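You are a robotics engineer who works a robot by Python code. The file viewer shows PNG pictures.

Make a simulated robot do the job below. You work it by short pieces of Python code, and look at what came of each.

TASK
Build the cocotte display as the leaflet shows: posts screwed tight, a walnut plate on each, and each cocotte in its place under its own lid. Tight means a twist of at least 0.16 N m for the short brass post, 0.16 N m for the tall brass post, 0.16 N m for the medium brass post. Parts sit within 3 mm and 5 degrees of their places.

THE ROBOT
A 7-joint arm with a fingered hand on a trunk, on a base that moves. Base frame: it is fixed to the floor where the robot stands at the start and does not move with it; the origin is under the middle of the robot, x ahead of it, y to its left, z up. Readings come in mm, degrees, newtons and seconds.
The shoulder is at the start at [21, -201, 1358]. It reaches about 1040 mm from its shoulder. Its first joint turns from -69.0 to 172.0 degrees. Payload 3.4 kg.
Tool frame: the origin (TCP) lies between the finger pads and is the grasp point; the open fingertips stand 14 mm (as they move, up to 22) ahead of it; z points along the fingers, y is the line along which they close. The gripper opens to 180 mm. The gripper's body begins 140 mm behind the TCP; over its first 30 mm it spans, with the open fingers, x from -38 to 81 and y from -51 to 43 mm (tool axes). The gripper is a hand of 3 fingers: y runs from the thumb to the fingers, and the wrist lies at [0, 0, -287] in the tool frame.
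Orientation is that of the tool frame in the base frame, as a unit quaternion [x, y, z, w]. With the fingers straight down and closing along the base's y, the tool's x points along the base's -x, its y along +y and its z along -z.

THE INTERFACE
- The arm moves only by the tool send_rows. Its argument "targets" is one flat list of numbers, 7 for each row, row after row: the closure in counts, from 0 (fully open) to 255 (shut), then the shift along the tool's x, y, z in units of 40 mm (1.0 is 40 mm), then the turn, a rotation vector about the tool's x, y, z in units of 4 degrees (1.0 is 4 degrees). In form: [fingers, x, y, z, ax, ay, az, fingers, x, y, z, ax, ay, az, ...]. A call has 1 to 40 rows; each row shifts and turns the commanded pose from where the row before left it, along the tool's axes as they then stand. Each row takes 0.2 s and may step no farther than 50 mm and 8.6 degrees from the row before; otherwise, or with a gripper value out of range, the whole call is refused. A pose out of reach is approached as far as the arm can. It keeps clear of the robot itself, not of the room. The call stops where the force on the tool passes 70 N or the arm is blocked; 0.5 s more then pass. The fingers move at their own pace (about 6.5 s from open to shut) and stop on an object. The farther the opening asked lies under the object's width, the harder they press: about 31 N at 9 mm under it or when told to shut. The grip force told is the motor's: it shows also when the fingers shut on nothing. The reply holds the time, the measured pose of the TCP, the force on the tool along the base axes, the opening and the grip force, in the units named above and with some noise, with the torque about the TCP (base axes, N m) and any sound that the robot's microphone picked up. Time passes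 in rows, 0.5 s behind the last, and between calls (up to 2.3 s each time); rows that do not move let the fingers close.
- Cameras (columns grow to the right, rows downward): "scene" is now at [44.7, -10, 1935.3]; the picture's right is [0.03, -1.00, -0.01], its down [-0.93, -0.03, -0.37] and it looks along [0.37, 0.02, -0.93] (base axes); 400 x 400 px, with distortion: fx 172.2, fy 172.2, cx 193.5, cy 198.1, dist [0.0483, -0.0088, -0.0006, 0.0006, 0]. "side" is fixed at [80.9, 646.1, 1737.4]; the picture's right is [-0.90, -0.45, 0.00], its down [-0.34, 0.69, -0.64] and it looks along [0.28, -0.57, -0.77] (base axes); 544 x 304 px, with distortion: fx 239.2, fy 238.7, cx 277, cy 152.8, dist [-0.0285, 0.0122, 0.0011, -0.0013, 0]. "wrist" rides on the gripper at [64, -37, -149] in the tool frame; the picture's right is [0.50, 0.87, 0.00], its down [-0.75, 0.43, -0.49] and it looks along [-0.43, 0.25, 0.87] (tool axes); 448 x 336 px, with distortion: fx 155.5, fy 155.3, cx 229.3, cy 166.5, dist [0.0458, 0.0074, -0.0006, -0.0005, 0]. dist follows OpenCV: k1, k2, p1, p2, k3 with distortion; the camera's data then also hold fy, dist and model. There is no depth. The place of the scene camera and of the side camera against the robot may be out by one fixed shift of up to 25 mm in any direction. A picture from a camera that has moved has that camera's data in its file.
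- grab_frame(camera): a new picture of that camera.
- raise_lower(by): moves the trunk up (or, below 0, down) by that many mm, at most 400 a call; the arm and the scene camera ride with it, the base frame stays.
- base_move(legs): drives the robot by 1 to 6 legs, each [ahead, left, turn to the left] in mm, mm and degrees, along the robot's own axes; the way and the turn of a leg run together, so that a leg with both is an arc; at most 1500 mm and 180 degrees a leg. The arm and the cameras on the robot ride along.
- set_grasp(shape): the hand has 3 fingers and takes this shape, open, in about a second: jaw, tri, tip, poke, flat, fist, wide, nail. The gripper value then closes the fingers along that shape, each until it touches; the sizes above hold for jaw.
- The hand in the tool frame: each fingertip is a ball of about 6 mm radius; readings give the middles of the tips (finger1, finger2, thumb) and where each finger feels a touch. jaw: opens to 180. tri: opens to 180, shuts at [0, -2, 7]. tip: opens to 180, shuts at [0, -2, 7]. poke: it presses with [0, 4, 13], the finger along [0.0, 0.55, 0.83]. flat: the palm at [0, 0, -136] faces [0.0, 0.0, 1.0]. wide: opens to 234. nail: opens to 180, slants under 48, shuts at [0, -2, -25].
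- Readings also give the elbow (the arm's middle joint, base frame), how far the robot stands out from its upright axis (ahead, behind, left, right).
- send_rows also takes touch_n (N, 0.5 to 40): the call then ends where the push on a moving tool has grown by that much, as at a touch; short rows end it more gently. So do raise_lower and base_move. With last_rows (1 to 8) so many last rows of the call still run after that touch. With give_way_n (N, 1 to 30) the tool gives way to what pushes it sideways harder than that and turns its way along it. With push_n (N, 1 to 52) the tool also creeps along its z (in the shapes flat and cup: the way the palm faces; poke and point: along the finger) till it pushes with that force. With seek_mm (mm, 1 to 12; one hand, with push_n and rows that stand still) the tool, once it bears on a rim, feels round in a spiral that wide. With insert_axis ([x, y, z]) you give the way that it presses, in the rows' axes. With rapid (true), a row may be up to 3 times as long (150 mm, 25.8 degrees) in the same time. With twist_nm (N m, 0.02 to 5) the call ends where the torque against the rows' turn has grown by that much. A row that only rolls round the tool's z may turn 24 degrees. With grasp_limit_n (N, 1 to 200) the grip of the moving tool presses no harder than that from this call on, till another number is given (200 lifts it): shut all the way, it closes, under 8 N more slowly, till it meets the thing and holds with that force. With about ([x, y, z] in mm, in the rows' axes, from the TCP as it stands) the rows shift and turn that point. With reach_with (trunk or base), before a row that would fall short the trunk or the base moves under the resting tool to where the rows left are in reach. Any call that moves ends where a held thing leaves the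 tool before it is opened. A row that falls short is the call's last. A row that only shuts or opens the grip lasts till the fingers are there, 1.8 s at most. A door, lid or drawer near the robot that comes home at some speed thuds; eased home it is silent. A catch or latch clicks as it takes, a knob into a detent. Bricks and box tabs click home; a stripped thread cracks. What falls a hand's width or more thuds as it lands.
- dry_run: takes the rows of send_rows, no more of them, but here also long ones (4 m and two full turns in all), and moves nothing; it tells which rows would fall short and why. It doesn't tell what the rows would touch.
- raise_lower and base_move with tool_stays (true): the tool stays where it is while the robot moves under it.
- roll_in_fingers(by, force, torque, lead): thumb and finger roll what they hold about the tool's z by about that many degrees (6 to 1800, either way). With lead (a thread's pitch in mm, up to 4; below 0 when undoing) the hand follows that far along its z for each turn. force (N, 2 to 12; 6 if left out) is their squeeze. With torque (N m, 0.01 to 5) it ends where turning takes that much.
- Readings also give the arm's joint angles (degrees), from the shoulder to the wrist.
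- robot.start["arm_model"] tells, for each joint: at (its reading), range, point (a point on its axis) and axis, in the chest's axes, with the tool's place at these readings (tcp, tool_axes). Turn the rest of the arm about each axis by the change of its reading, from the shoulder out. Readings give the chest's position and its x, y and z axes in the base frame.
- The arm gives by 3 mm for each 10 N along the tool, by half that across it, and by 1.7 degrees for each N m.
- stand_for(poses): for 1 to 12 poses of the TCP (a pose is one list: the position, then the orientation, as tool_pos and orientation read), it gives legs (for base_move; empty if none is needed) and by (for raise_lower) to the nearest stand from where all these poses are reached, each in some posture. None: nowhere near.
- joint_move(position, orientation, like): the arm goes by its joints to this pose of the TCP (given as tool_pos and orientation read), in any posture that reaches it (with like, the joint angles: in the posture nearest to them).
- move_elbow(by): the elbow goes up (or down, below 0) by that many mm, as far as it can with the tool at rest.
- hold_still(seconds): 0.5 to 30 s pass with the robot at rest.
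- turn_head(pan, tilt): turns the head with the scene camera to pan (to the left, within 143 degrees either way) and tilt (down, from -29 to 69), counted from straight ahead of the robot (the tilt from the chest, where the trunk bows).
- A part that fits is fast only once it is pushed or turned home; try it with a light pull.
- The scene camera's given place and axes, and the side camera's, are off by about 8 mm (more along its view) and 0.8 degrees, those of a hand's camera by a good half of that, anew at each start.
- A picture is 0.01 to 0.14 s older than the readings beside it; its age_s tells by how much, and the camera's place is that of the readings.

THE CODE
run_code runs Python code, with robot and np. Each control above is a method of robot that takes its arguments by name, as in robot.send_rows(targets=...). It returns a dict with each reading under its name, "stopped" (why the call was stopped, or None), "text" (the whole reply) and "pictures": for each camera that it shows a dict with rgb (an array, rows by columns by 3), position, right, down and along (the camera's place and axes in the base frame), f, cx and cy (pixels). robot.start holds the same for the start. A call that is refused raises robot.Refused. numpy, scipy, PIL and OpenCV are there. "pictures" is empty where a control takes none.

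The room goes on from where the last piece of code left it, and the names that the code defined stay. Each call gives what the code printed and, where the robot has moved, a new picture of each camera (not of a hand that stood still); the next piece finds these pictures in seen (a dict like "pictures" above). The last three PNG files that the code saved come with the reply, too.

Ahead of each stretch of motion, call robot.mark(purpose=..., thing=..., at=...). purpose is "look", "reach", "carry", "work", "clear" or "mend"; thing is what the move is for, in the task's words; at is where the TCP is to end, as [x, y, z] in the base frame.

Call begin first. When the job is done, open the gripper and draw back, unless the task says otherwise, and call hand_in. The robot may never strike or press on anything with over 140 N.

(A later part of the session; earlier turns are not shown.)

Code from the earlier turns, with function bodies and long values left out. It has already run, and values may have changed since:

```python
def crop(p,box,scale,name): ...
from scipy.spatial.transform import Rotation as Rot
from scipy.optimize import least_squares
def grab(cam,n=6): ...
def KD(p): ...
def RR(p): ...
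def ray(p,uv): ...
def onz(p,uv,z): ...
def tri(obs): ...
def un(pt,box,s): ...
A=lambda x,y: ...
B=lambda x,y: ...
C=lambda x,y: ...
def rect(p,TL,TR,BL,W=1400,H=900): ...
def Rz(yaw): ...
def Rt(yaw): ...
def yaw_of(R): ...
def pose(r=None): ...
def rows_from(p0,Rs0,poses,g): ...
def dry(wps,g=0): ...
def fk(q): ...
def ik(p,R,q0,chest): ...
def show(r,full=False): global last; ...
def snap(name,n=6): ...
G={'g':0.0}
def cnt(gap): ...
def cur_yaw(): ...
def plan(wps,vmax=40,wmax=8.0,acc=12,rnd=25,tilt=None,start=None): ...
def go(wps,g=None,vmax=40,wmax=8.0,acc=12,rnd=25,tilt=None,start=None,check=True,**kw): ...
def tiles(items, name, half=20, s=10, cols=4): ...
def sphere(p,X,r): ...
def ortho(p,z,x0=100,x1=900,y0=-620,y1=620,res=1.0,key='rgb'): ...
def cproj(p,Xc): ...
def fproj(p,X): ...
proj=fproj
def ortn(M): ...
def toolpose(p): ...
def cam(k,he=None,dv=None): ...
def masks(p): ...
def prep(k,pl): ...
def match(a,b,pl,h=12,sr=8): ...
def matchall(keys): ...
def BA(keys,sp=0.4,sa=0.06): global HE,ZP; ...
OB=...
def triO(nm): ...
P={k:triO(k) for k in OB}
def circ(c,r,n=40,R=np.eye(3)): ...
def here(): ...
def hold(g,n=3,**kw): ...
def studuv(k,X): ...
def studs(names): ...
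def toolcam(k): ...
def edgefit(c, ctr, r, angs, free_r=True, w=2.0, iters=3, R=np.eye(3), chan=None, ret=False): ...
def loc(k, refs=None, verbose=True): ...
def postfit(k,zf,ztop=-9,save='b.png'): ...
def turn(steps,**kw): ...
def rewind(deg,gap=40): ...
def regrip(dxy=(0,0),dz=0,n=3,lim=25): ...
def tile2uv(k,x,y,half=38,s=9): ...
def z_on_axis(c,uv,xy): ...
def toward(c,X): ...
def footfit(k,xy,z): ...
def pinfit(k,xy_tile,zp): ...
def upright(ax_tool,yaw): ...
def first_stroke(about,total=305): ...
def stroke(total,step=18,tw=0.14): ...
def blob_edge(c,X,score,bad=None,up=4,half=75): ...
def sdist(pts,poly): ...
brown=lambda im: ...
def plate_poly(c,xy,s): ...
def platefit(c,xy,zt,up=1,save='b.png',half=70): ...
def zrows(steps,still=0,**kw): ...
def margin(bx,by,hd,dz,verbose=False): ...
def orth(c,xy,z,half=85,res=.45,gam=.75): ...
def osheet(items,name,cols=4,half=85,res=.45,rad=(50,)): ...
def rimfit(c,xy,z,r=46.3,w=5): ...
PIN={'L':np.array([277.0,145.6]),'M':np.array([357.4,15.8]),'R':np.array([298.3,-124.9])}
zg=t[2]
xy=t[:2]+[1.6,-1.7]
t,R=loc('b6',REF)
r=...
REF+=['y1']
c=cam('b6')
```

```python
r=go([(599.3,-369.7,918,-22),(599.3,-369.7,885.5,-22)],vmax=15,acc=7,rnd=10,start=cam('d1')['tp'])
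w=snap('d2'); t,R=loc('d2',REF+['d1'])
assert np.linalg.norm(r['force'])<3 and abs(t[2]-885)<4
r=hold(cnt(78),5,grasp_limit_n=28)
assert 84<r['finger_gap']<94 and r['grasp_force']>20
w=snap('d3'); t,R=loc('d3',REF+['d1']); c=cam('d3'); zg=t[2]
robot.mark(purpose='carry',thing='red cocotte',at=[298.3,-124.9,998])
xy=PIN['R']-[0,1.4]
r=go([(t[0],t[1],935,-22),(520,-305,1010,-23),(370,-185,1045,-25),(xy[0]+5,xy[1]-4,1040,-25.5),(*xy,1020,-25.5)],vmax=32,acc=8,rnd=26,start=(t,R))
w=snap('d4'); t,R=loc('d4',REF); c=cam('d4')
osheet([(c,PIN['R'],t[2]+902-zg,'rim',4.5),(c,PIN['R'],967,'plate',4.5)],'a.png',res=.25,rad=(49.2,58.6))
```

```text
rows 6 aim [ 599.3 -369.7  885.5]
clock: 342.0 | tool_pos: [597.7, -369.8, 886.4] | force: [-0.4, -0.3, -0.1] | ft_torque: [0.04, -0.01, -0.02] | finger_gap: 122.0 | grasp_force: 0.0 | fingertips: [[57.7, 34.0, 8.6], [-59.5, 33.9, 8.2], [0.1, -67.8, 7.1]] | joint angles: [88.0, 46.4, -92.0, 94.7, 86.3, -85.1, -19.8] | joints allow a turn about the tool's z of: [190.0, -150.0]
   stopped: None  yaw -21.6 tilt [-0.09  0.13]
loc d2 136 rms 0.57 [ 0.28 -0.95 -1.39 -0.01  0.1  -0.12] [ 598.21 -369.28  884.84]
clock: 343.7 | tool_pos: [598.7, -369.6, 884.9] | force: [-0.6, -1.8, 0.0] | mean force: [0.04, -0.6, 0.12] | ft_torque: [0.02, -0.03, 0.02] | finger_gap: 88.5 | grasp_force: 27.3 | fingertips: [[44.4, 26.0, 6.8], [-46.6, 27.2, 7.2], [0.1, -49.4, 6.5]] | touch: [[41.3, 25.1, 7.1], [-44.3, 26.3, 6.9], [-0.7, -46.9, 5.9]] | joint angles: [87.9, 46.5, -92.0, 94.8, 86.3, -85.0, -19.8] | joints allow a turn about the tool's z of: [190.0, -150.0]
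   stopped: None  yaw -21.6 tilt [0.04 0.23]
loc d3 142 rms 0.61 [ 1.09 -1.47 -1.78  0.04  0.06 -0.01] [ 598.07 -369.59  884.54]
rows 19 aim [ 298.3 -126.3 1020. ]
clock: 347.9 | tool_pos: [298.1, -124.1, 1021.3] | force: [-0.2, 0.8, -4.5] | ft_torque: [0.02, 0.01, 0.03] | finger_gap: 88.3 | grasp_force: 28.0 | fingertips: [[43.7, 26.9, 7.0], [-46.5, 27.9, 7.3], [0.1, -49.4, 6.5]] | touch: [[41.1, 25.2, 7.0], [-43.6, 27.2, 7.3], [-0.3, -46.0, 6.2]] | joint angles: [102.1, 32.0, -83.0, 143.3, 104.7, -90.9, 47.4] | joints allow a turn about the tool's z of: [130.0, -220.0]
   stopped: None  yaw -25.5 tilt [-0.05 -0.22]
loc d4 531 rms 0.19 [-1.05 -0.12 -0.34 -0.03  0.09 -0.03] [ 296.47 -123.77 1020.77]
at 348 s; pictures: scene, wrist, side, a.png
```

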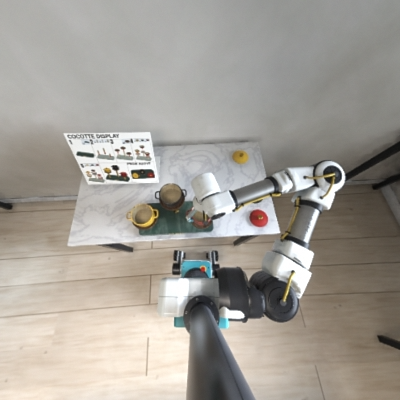

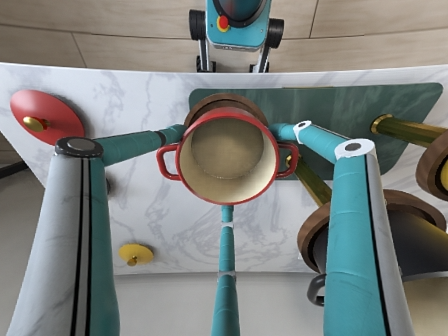

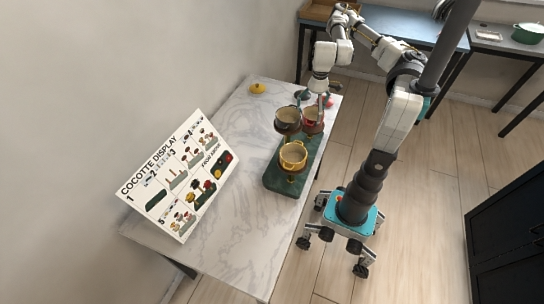

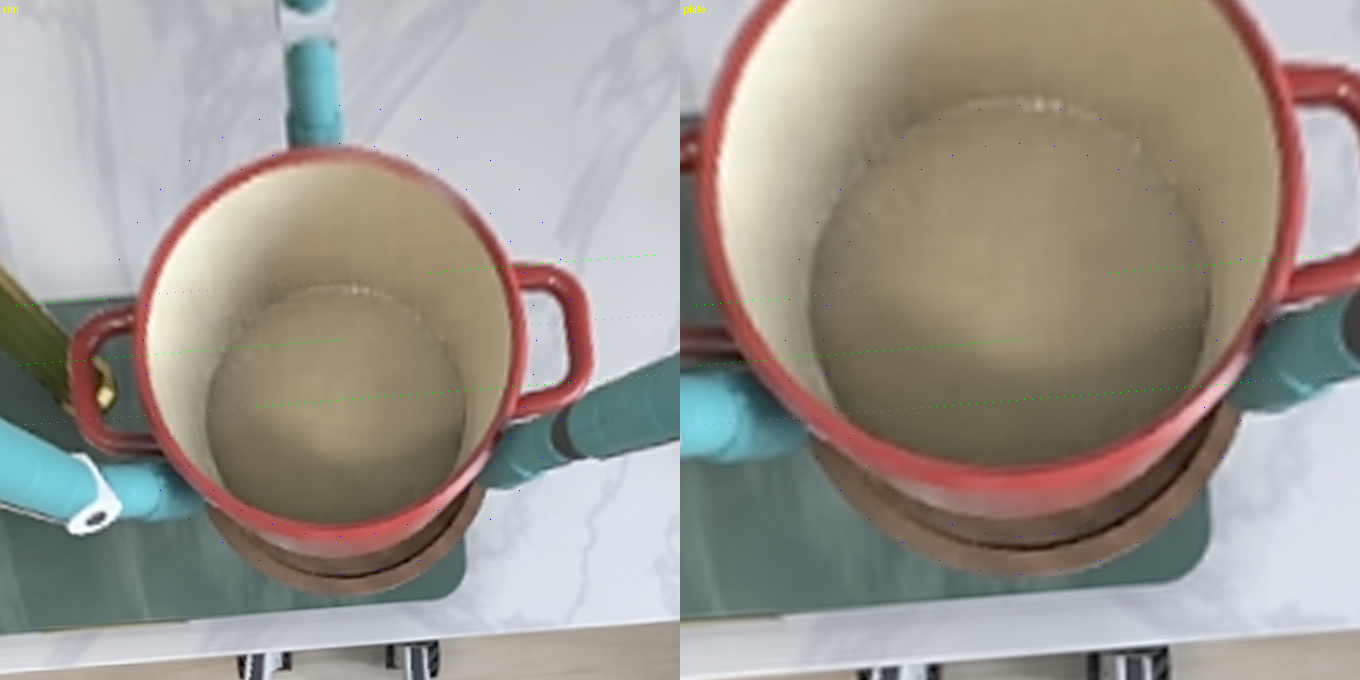

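```python
xy=t[:2]+[0.7,-2.8]
r=go([(*xy,1010,-25.5),(*xy,992,-25.5)],vmax=2.5,acc=2,rnd=3,start=(t,R),touch_n=4)
r=zrows([1,.8],still=2)
w=snap('d5'); t,R=loc('d5',REF); c=cam('d5')
osheet([(c,PIN['R'],t[2]+902-zg,'rim',4.5),(c,PIN['R'],967,'plate',4.5)],'a.png',res=.25,rad=(49.2,58.6))
LD={'yel':np.array([728,-365.]),'blk':np.array([466,-443.]),'red':np.array([328,-453.])}
LV=[('y1','yel'),('d1','yel'),('d4','yel'),('y2','yel'),('w2','blk'),('r0','blk'),('s4','blk'),('w0','blk'),('d4','red'),('s4','red'),('w0','red'),('w1','red')]
bk=tiles([(cam(k),proj(cam(k),[*LD[n],880])[0],[],k+n) for k,n in LV],'b.png',half=24,s=8,cols=4)
```

```text
rows 13 aim [ 297.17 -126.57  992.  ]
clock: 350.9 | tool_pos: [298.2, -126.6, 999.9] | force: [0.4, 0.2, -4.2] | ft_torque: [0.0, -0.01, -0.02] | finger_gap: 88.3 | grasp_force: 27.6 | fingertips: [[44.2, 26.1, 6.7], [-46.6, 27.4, 7.2], [0.1, -49.4, 6.5]] | touch: [[42.3, 25.3, 6.7], [-42.8, 27.2, 6.9], [-0.6, -46.0, 6.3]] | joint angles: [129.8, 27.3, -111.7, 143.8, 109.1, -63.0, 41.2] | joints allow a turn about the tool's z of: [170.0, -210.0] | stopped in row 12: the force on the tool changed by as much as was asked; the commanded pose now lies on the row's line, as far along as the tool got
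   stopped: stopped in row 12: the force on the tool changed by as much as was asked; the commanded pose now lies on the row's line, as far along as the tool got  yaw -25.5 tilt [-0.09  0.14]
clock: 351.8 | tool_pos: [298.8, -126.4, 997.0] | force: [-0.1, 0.4, 1.5] | mean force: [-0.66, 0.49, 1.24] | ft_torque: [0.07, -0.01, 0.02] | finger_gap: 88.2 | grasp_force: 28.0 | fingertips: [[44.1, 26.7, 7.3], [-46.6, 27.4, 7.2], [0.1, -49.4, 6.5]] | touch: [[41.8, 24.9, 6.5], [-43.2, 26.6, 7.3], [0.4, -45.7, 6.1]] | joint angles: [133.9, 25.3, -115.6, 143.7, 110.6, -58.5, 39.5] | joints allow a turn about the tool's z of: [170.0, -210.0]
   stopped: None  yaw -25.5 tilt [-0.22  0.05]
loc d5 530 rms 0.23 [-0.86  0.75 -0.13  0.1   0.02 -0.01] [ 297.39 -126.46  997.6 ]
at 352 s; pictures: scene, wrist, side, a.png, b.png
```

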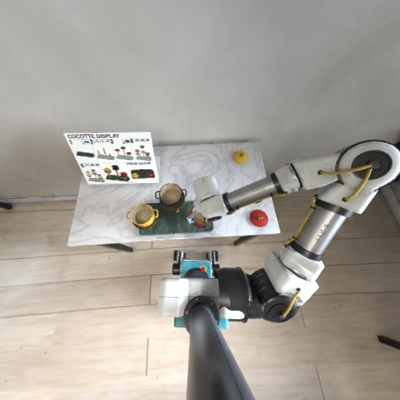

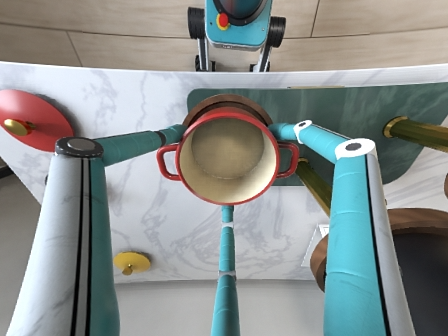

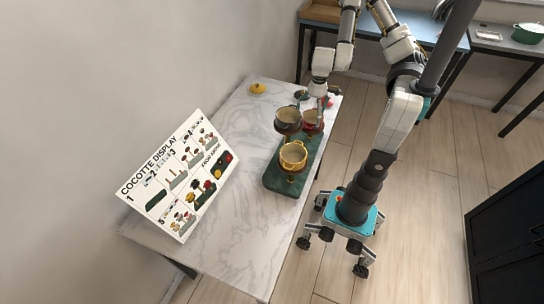

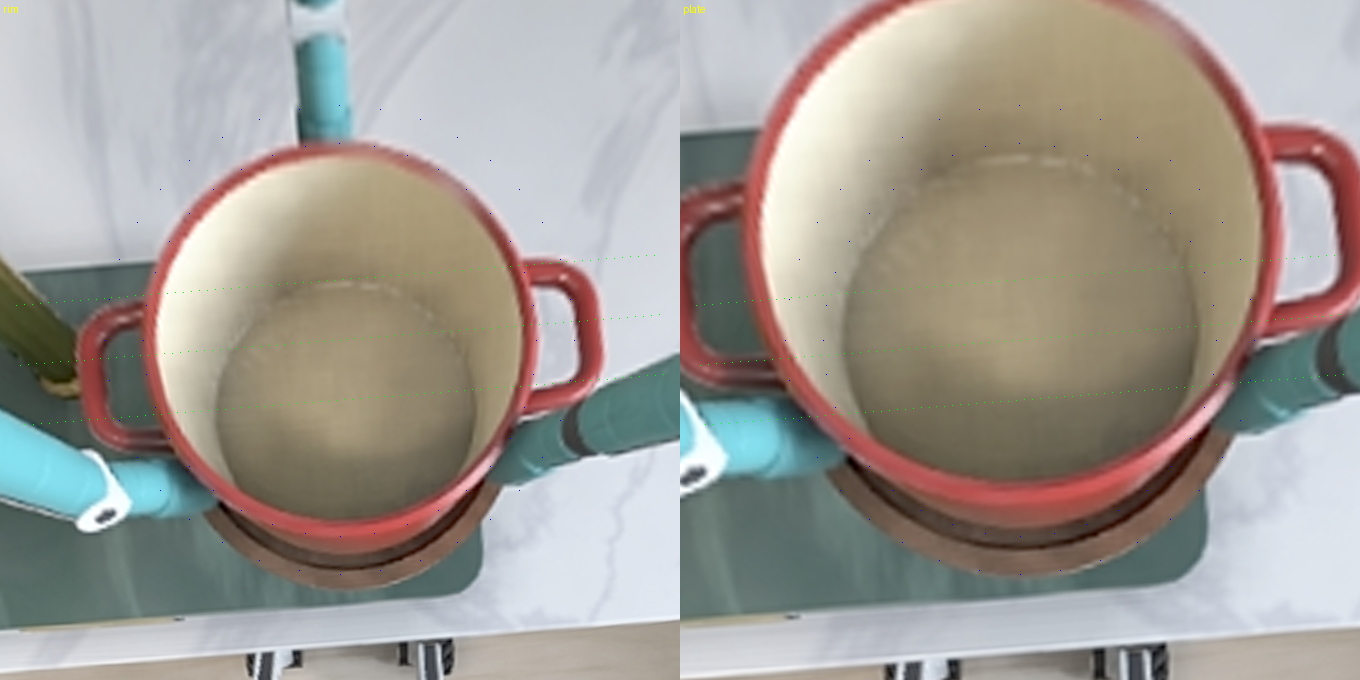

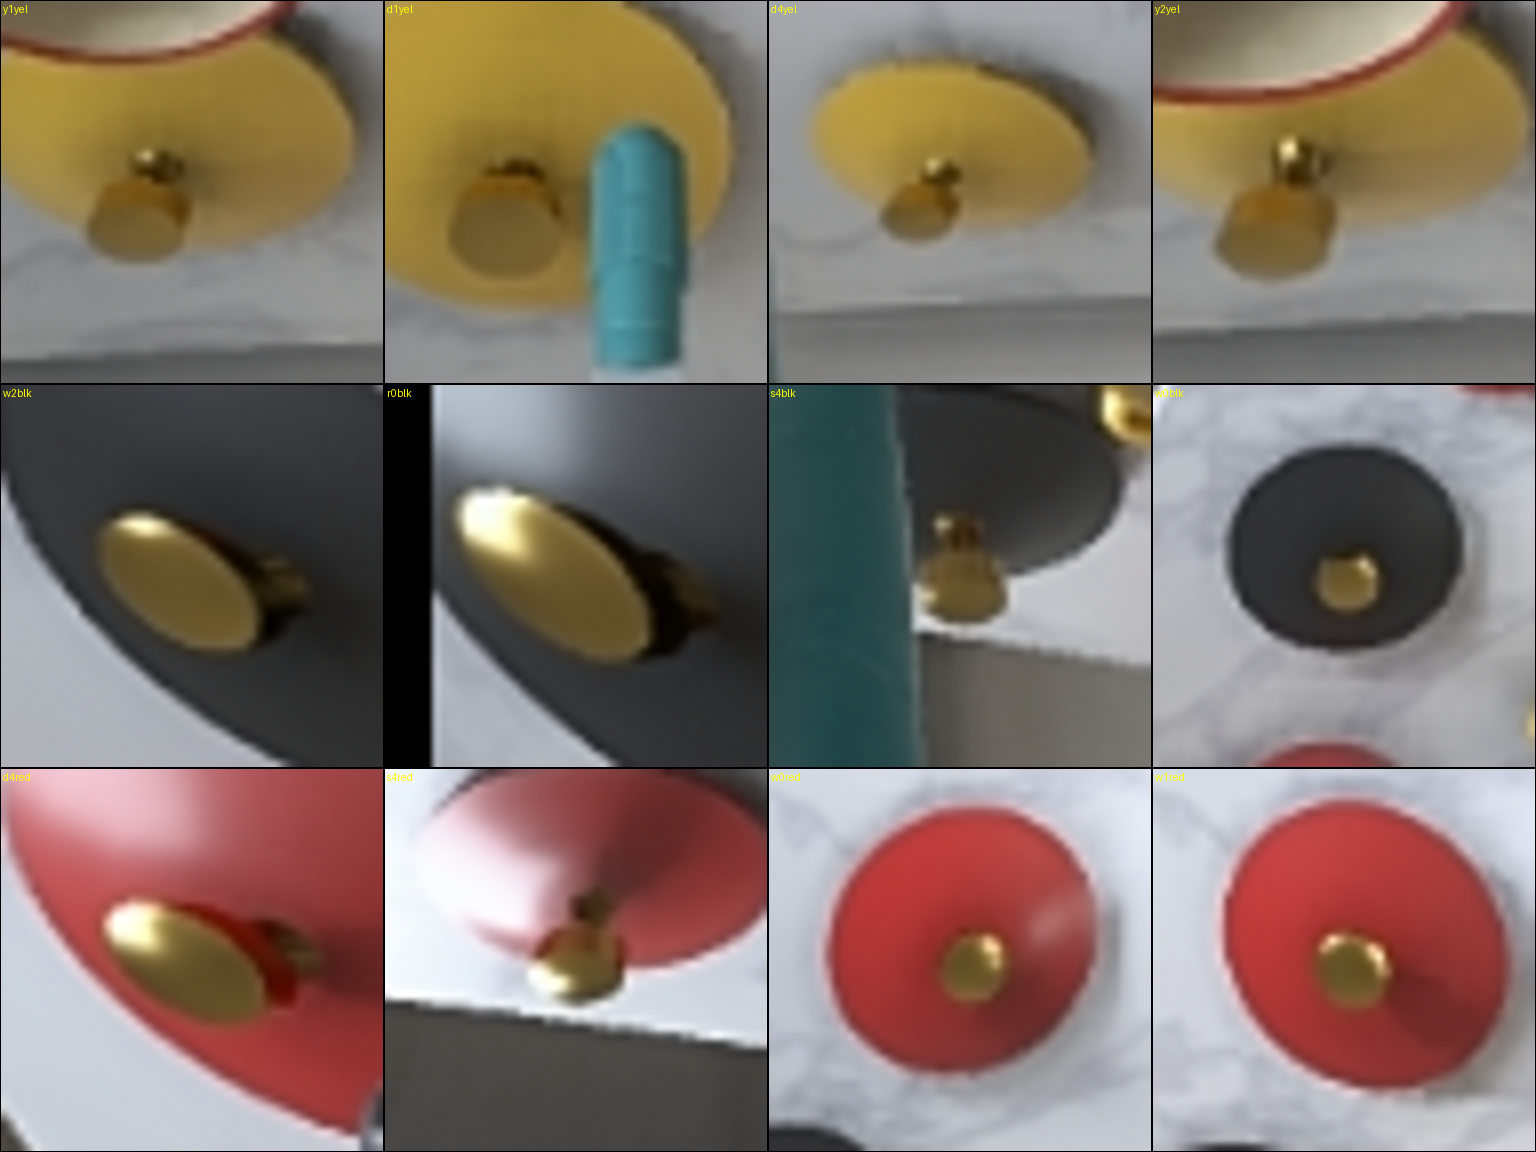

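```python
OB['kyel']=[('y1',bk(135,231)),('d1',bk(503,234)),('d4',bk(916,221)),('y2',bk(1272,249))]
OB['kblk']=[('w2',bk(179,583)),('r0',bk(554,575)),('s4',bk(962,596)),('w0',bk(1348,582))]
OB['kred']=[('d4',bk(185,963)),('s4',bk(576,976)),('w0',bk(973,967)),('w1',bk(1352,970))]
for k in('kyel','kblk','kred'): P[k]=triO(k)
it=[]
for k,n in LV:
    c=cam(k); x,y,z=P['k'+n]
    it.append((c,proj(c,[*LD[n],880])[0],[proj(c,circ([x,y,z],12.5,30)),proj(c,circ([x,y,z-8],12.5,30)),proj(c,circ([x,y,z-23],7,20)),proj(c,circ([x,y,858],49.5,90))],k+n))
tiles(it,'b.png',half=24,s=8,cols=4)
```

```text
kyel [ 736.59 -380.59  884.69] [[-0.1, 0.1], [0.2, 0.3], [-0.1, -0.0], [0.1, -0.4]]
kblk [ 466.13 -442.84  884.01] [[-0.0, -0.2], [0.3, -0.0], [0.2, 0.2], [-0.0, -0.1]]
kred [ 326.79 -450.05  884.46] [[0.1, 0.0], [0.3, 0.0], [0.2, -0.1], [-0.1, -0.1]]
at 352 s; pictures: b.png
```

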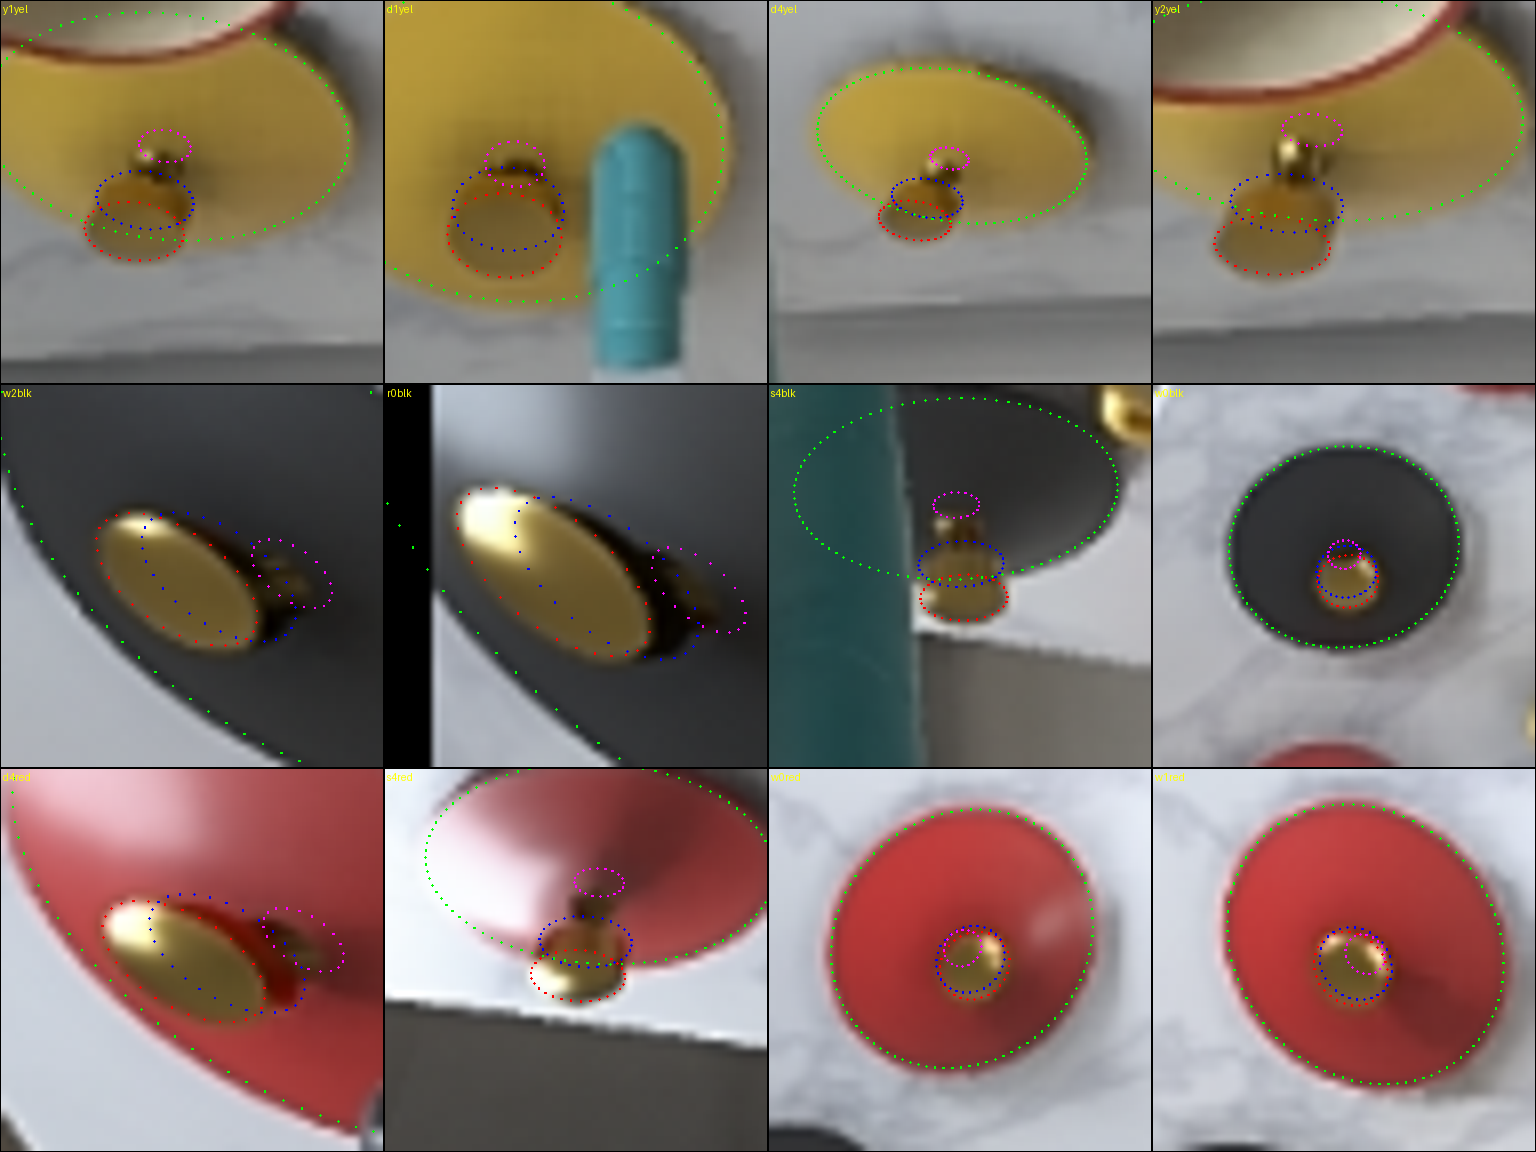

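```python
robot.mark(purpose='clear',thing='red cocotte',at=[297.5,-126,1055])
r=hold(cnt(122),1)
robot.mark(purpose='reach',thing='yellow lid',at=[736.6,-380.6,886.5])
w=snap('d6'); t,R=loc('d6',REF)
def go2(wps,g2,clear,**kw):
    # as go, but the fingers change to g2 once clear(position) holds
    p,R,ps=plan(wps,**kw); gs=[]; done=False
    for i,(q,_) in enumerate(ps):
        done=done or clear(ps[max(i-2,0)][0]); gs.append(g2 if done else G['g'])
    rows=rows_from(p,R,ps,gs); tx=robot.dry_run(targets=rows)['text']
    if not tx.startswith('every row'): print(tx); raise RuntimeError('reach')
    G['g']=g2; return show(robot.send_rows(targets=rows))
r=go2([(t[0],t[1]+1,1050,-25.5),(335,-150,1070,-25.5),(660,-338,1010,-25.5),(734,-379,960,-25.5),(736.6,-380.6,922,-25.5)],cnt(50),lambda q:q[0]>320,vmax=38,acc=10,rnd=24,start=(t,R))
REF+=['d1']
def lidsheet(k,xy,zk,name):
    c=cam(k); osheet([(c,xy,zk,'knob'),(c,xy,zk-26.5,'edge')],name,half=68,res=.2,rad=(12.5,51))
w=snap('l1'); loc('l1',REF); lidsheet('l1',P['kyel'][:2],884.5,'a.png')
c=cam('d6'); osheet([(c,PIN['R'],1015.5,'rim',4.5),(c,PIN['R'],967,'plate',4.5)],'b.png',res=.3,rad=(49.2,58.6))
```

```text
clock: 354.1 | tool_pos: [298.9, -126.8, 997.5] | force: [0.1, 0.2, 0.9] | mean force: [-0.54, 0.03, -0.77] | ft_torque: [-0.01, -0.01, 0.03] | finger_gap: 121.8 | grasp_force: 0.1 | fingertips: [[58.0, 33.8, 7.8], [-59.2, 34.2, 6.8], [0.6, -67.1, 7.2]] | joint angles: [133.9, 25.3, -115.5, 143.7, 110.8, -58.7, 39.5] | joints allow a turn about the tool's z of: [170.0, -210.0]
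   stopped: None  yaw -25.5 tilt [-0.14 -0.09]
loc d6 515 rms 0.20 [-0.95  0.85 -1.07  0.05  0.06  0.04] [ 297.82 -126.93  998.16]
clock: 359.2 | tool_pos: [735.8, -381.6, 921.6] | force: [0.0, 0.0, 0.0] | ft_torque: [0.02, -0.01, 0.0] | finger_gap: 49.2 | grasp_force: 0.0 | fingertips: [[27.0, 15.3, 6.3], [-26.2, 16.5, 7.5], [-0.3, -30.8, 7.3]] | joint angles: [99.5, 20.2, -115.0, 44.7, 110.5, -79.1, -43.2] | joints allow a turn about the tool's z of: [220.0, -130.0]
   stopped: None  yaw -25.5 tilt [ 0.09 -0.14]
loc l1 189 rms 0.55 [ 2.22 -0.53 -0.67  0.   -0.05 -0.01] [ 737.84 -382.1   921.03]
at 359 s; pictures: scene, wrist, side, a.png, b.png
```

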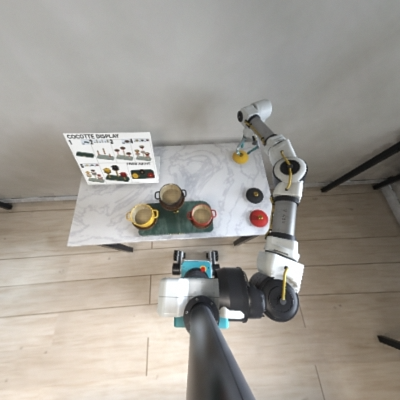

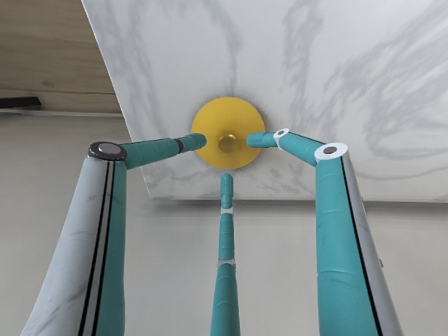

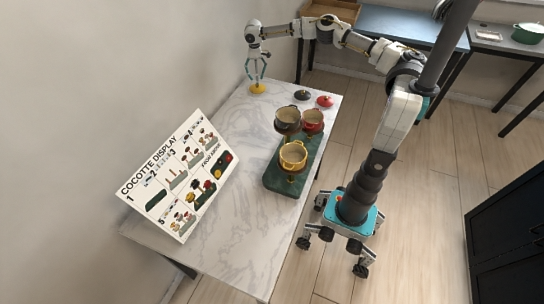

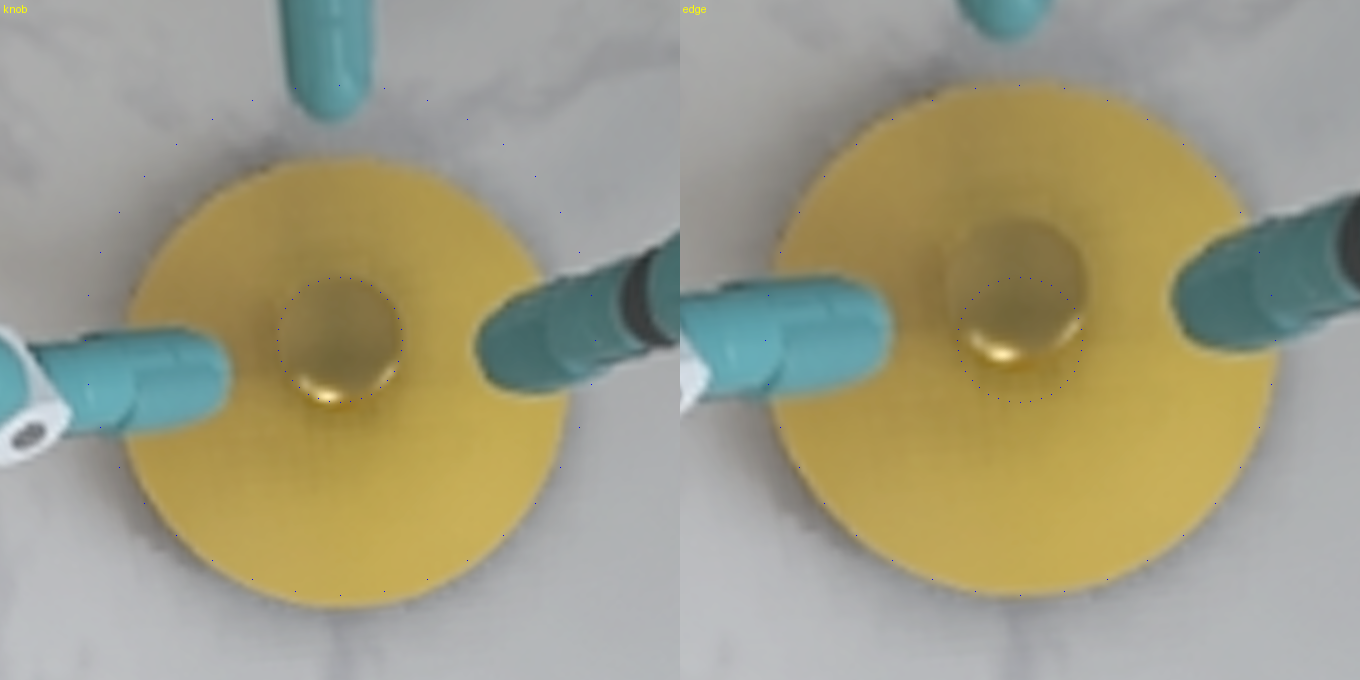

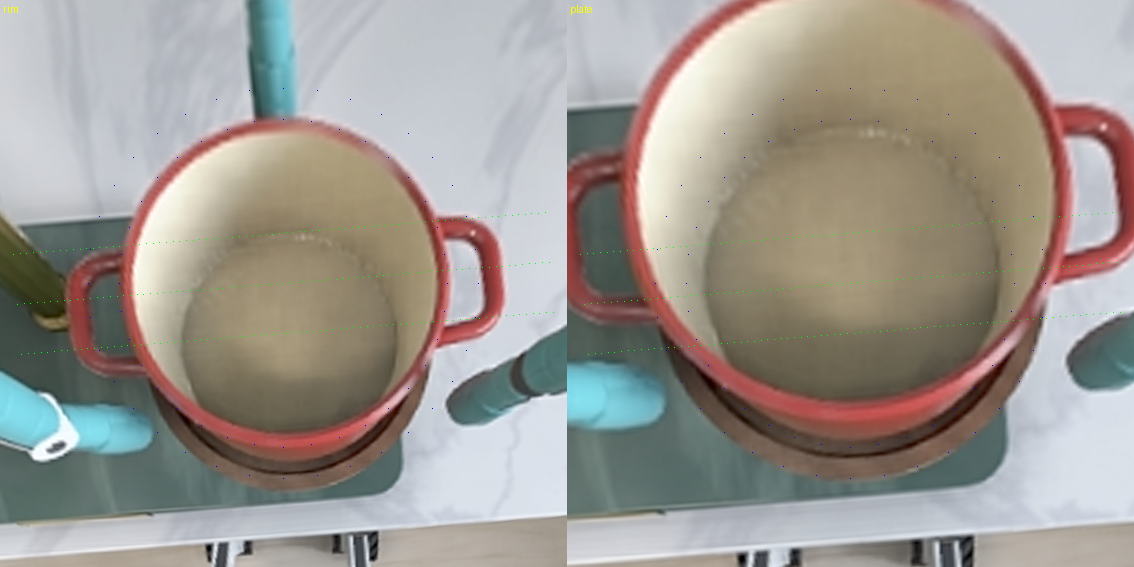

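```python
def lidfit(c,xy,z,angs=None,name=None,r=51.5):
    # edge circle with free centre and height (radius fixed)
    angs=np.r_[np.arange(-70,10,3),np.arange(55,135,3),np.arange(165,245,3)] if angs is None else angs
    f=edgefit(c,[*xy,z],r,angs,w=3.0,iters=4); e=f[3]
    def res(x):
        Q=Rot.from_rotvec(np.radians([x[3],x[4],0])).as_matrix(); return np.r_[sdist(e,proj(c,circ(x[:3],r,180,Q))),x[3:]*.05]
    s=least_squares(res,[*f[0],0,0],loss='soft_l1',f_scale=.2); print('lid flat',f[0],round(f[1],2),round(f[2],2),'| free',s.x,round(np.median(abs(s.fun)),2))
    if name: tiles([(c,proj(c,f[0])[0],[proj(c,circ(f[0],f[1],90)),e],'')],name,half=48,s=8)
    return f,s.x
r=go([(736.9,-381.0,886.6,-25.5)],g=cnt(40),vmax=13,acc=6,start=cam('l1')['tp'])
w=snap('l2'); t,R=loc('l2',REF+['l1']); lidfit(toolcam('l2'),[0,0],t[2]-858)
assert abs(t[2]-886.4)<1.6 and np.linalg.norm(t[:2]-[736.9,-381])<2.5
r=hold(255,5,grasp_limit_n=15)
w=snap('l3'); t,R=loc('l3',REF+['l1']); lidfit(toolcam('l3'),[0,0],t[2]-858,name='a.png')
```

```text
rows 5 aim [ 736.9 -381.   886.6]
clock: 360.7 | tool_pos: [736.6, -380.6, 887.9] | force: [-0.9, 0.1, -0.4] | ft_torque: [0.03, -0.03, 0.04] | finger_gap: 39.7 | grasp_force: 0.1 | fingertips: [[22.6, 12.6, 6.8], [-23.1, 13.3, 6.4], [-0.1, -25.8, 6.7]] | joint angles: [97.0, 19.5, -116.6, 43.7, 111.1, -76.2, -43.7] | joints allow a turn about the tool's z of: [220.0, -130.0]
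   stopped: None  yaw -25.5 tilt [ 0.09 -0.14]
loc l2 156 rms 0.59 [ 1.41 -0.2  -1.41 -0.   -0.01 -0.02] [ 737.07 -381.89  886.46]
lid flat [ 0.92  1.44 28.46] 51.51 0.13 | free [ 0.87  1.43 28.78 -0.35 -0.33] 0.16
clock: 362.9 | tool_pos: [736.8, -380.6, 887.5] | force: [-0.4, 0.4, 0.4] | mean force: [-0.04, 0.12, 0.04] | ft_torque: [0.02, -0.03, 0.01] | finger_gap: 19.9 | grasp_force: 11.2 | fingertips: [[14.9, 7.4, 6.6], [-13.8, 7.5, 7.4], [0.2, -14.6, 5.8]] | touch: [[10.9, 6.5, 7.1], [-10.4, 6.7, 6.7], [0.4, -9.4, 5.9]] | joint angles: [97.1, 19.5, -116.6, 43.9, 111.1, -76.1, -43.6] | joints allow a turn about the tool's z of: [220.0, -130.0]
   stopped: None  yaw -25.5 tilt [ 0.11 -0.03]
loc l3 152 rms 0.65 [ 0.99 -0.35 -1.6   0.   -0.   -0.03] [ 736.74 -382.17  885.92]
lid flat [ 0.3   2.02 27.92] 51.49 0.12 | free [ 0.34  1.96 27.51  0.26  0.35] 0.14
at 363 s; pictures: scene, wrist, side, a.png
```

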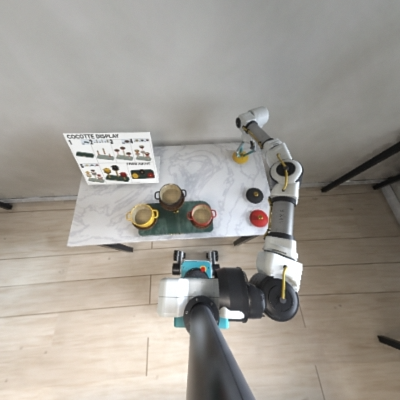

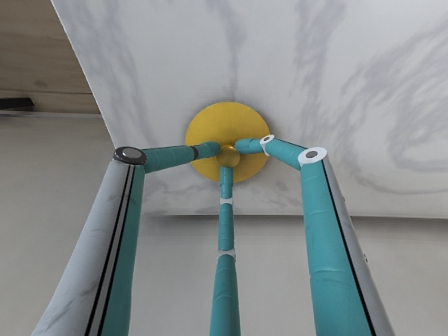

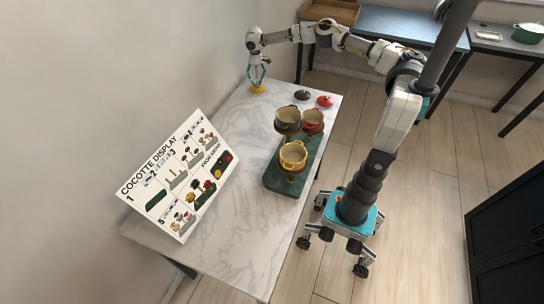

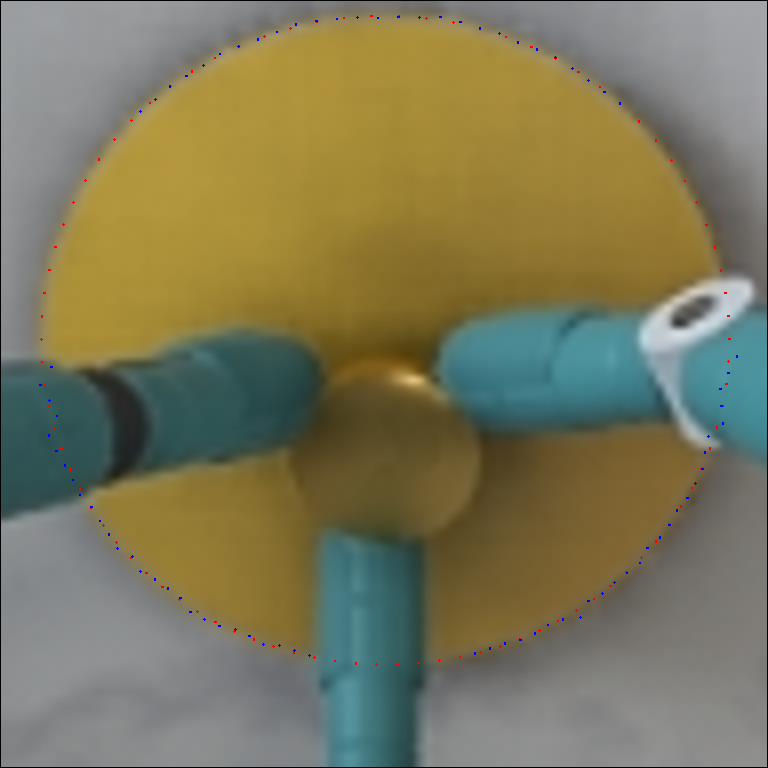

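```python
POT={'L':np.array([276.4,145.4]),'M':np.array([357.9,16.7]),'R':np.array([298.4,-125.4])}
robot.mark(purpose='carry',thing='yellow lid',at=[276.4,145.4,1097])
t,R=cam('l3')['tp']
r=go([(t[0],t[1],916,-25.5)],vmax=12,acc=4,start=(t,R))
w=snap('l4'); f,x=lidfit(toolcam('l4'),[0,1.5],28,name='b.png')
assert r['force'][2]<-0.4 and 17<r['finger_gap']<24 and not r['stopped'] and abs(x[2]-28)<2.5
xy=POT['L']-(Rt(-25.5)@[*x[:2],0])[:2]
r=go([(722,-366,975,-25.5),(600,-235,1100,-25.5),(430,-45,1192,-25.5),(xy[0]+12,xy[1]-15,1186,-25.5),(*xy,1150,-25.5),(*xy,1121,-25.5)],vmax=34,acc=7,rnd=32,start=here())
w=snap('l5'); t,R=loc('l5',REF); f,x=lidfit(toolcam('l5'),x[:2],28,name='b.png'); print(t+R@x[:3])
c=cam('l5'); osheet([(c,POT['L'],t[2]-1.5,'knob'),(c,POT['L'],t[2]-28,'edge'),(c,POT['L'],1066,'pot')],'a.png',half=68,res=.27,rad=(12.5,49.2,51.5))
```

```text
rows 6 aim [ 736.74 -382.17  916.  ]
clock: 364.6 | tool_pos: [736.2, -380.7, 918.7] | force: [0.4, 0.4, -1.4] | ft_torque: [-0.02, 0.0, -0.03] | finger_gap: 20.1 | grasp_force: 15.2 | fingertips: [[14.3, 8.6, 6.8], [-13.9, 9.0, 7.0], [0.3, -12.6, 5.6]] | touch: [[11.1, 7.6, 6.9], [-10.0, 7.5, 7.2], [0.1, -9.3, 6.1]] | joint angles: [99.3, 20.2, -115.0, 44.4, 111.0, -78.9, -43.6] | joints allow a turn about the tool's z of: [220.0, -130.0]
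   stopped: None  yaw -25.5 tilt [-0.01  0.47]
lid flat [-0.11  0.9  28.  ] 51.01 0.25 | free [ 0.07  2.13 28.47  3.61 -0.62] 0.11
rows 30 aim [ 275.55  143.45 1121.  ]
clock: 371.9 | tool_pos: [274.9, 144.4, 1117.8] | force: [0.2, -0.2, -2.7] | ft_torque: [-0.03, -0.02, 0.0] | finger_gap: 19.0 | grasp_force: 15.1 | fingertips: [[14.1, 10.1, 7.0], [-13.8, 10.7, 7.3], [0.3, -12.6, 5.6]] | touch: [[11.0, 7.6, 7.2], [-11.4, 7.1, 7.5], [0.0, -8.8, 6.5]] | joint angles: [142.3, -11.1, -97.3, 101.4, 137.8, -68.5, 35.0] | joints allow a turn about the tool's z of: [150.0, -230.0]
   stopped: None  yaw -25.5 tilt [ 0.15 -0.39]
loc l5 406 rms 0.31 [-2.    0.1  -0.03  0.04  0.03  0.03] [ 274.03  145.27 1117.57]
lid flat [ 0.17  1.9  28.  ] 51.35 0.14 | free [ 0.15  2.32 28.57  0.84 -0.73] 0.13
[ 274.96  147.31 1088.99]
at 372 s; pictures: scene, wrist, side, b.png, a.png
```

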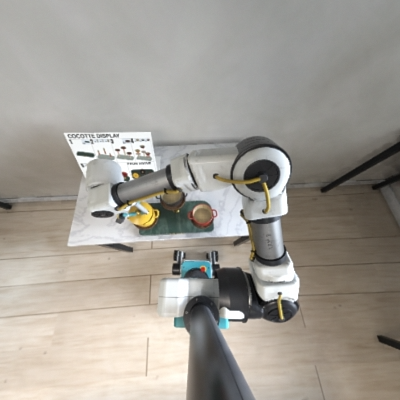

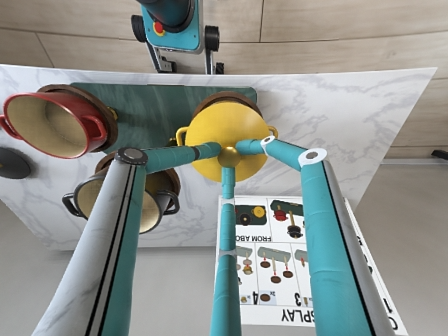

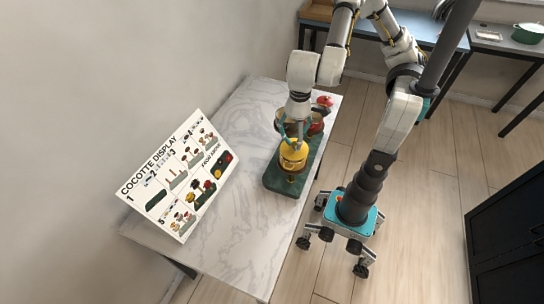

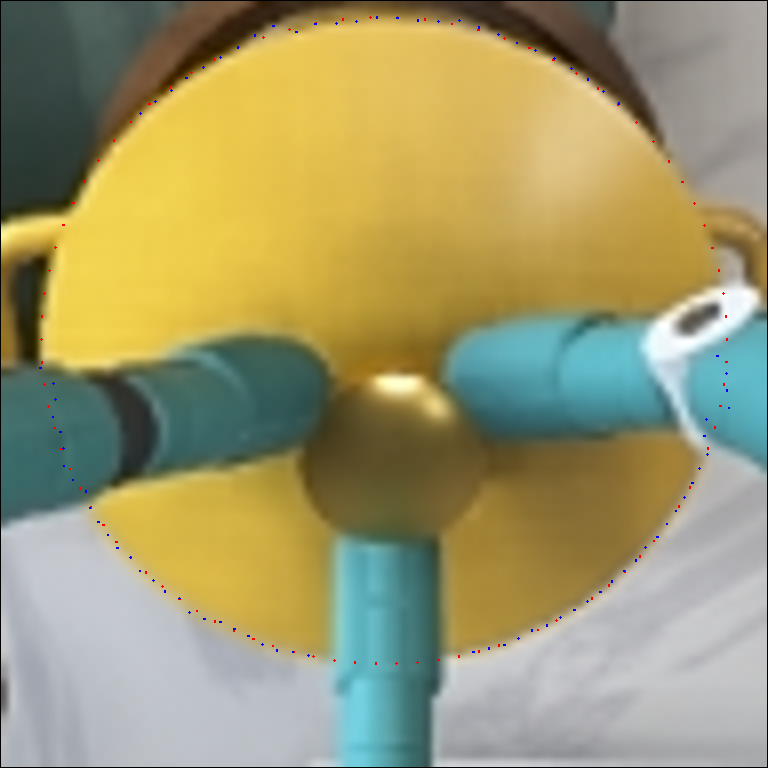

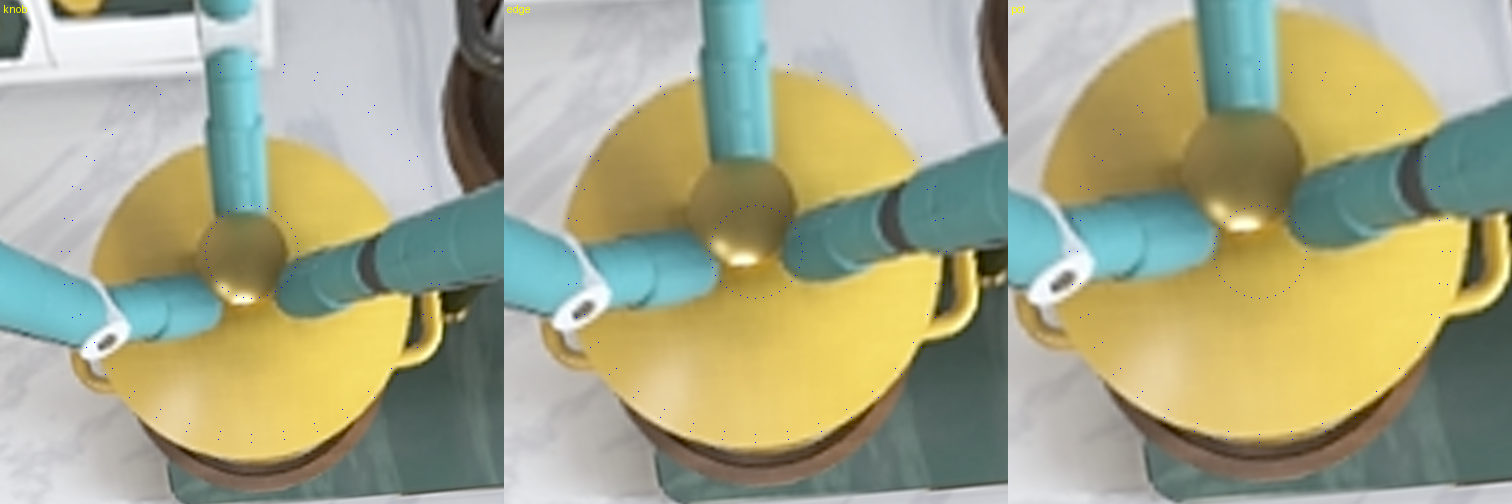

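```python
xy=t[:2]+[1.6,-1.5]
r=go([(*xy,1109,-25.5),(*xy,1090,-25.5)],vmax=2.2,acc=2,rnd=3,start=(t,R),touch_n=3)
w=snap('l6'); t,R=loc('l6',REF); f,x=lidfit(toolcam('l6'),x[:2],28); print(t+R@x[:3])
c=cam('l6'); osheet([(c,POT['L'],t[2]-1.5,'knob'),(c,POT['L'],t[2]-28,'edge'),(c,POT['L'],1057,'handles',4.5)],'a.png',half=75,res=.29,rad=(12.5,51.5))
```

```text
rows 14 aim [ 275.63  143.77 1090.  ]
clock: 375.2 | tool_pos: [278.4, 143.5, 1093.2] | force: [0.6, 0.2, -2.0] | ft_torque: [0.02, 0.01, 0.0] | finger_gap: 18.9 | grasp_force: 15.0 | fingertips: [[14.5, 9.1, 7.0], [-13.6, 10.4, 6.7], [0.2, -13.1, 7.4]] | touch: [[11.7, 7.1, 6.9], [-10.9, 8.5, 7.1], [-0.2, -10.1, 6.3]] | joint angles: [140.8, -11.6, -98.9, 103.3, 135.8, -65.9, 36.1] | joints allow a turn about the tool's z of: [150.0, -230.0] | stopped in row 14: the force on the tool changed by as much as was asked; the commanded pose now lies on the row's line, as far along as the tool got
   stopped: stopped in row 14: the force on the tool changed by as much as was asked; the commanded pose now lies on the row's line, as far along as the tool got  yaw -25.5 tilt [ 0.15 -0.39]
loc l6 396 rms 0.21 [-1.26  0.94  0.45  0.08  0.03  0.07] [ 276.04  143.38 1094.33]
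lid flat [ 0.26  2.79 28.  ] 51.56 0.11 | free [ 0.37  2.7  27.45  0.12  0.32] 0.12
[ 276.94  145.88 1066.88]
at 375 s; pictures: scene, wrist, side, a.png
```

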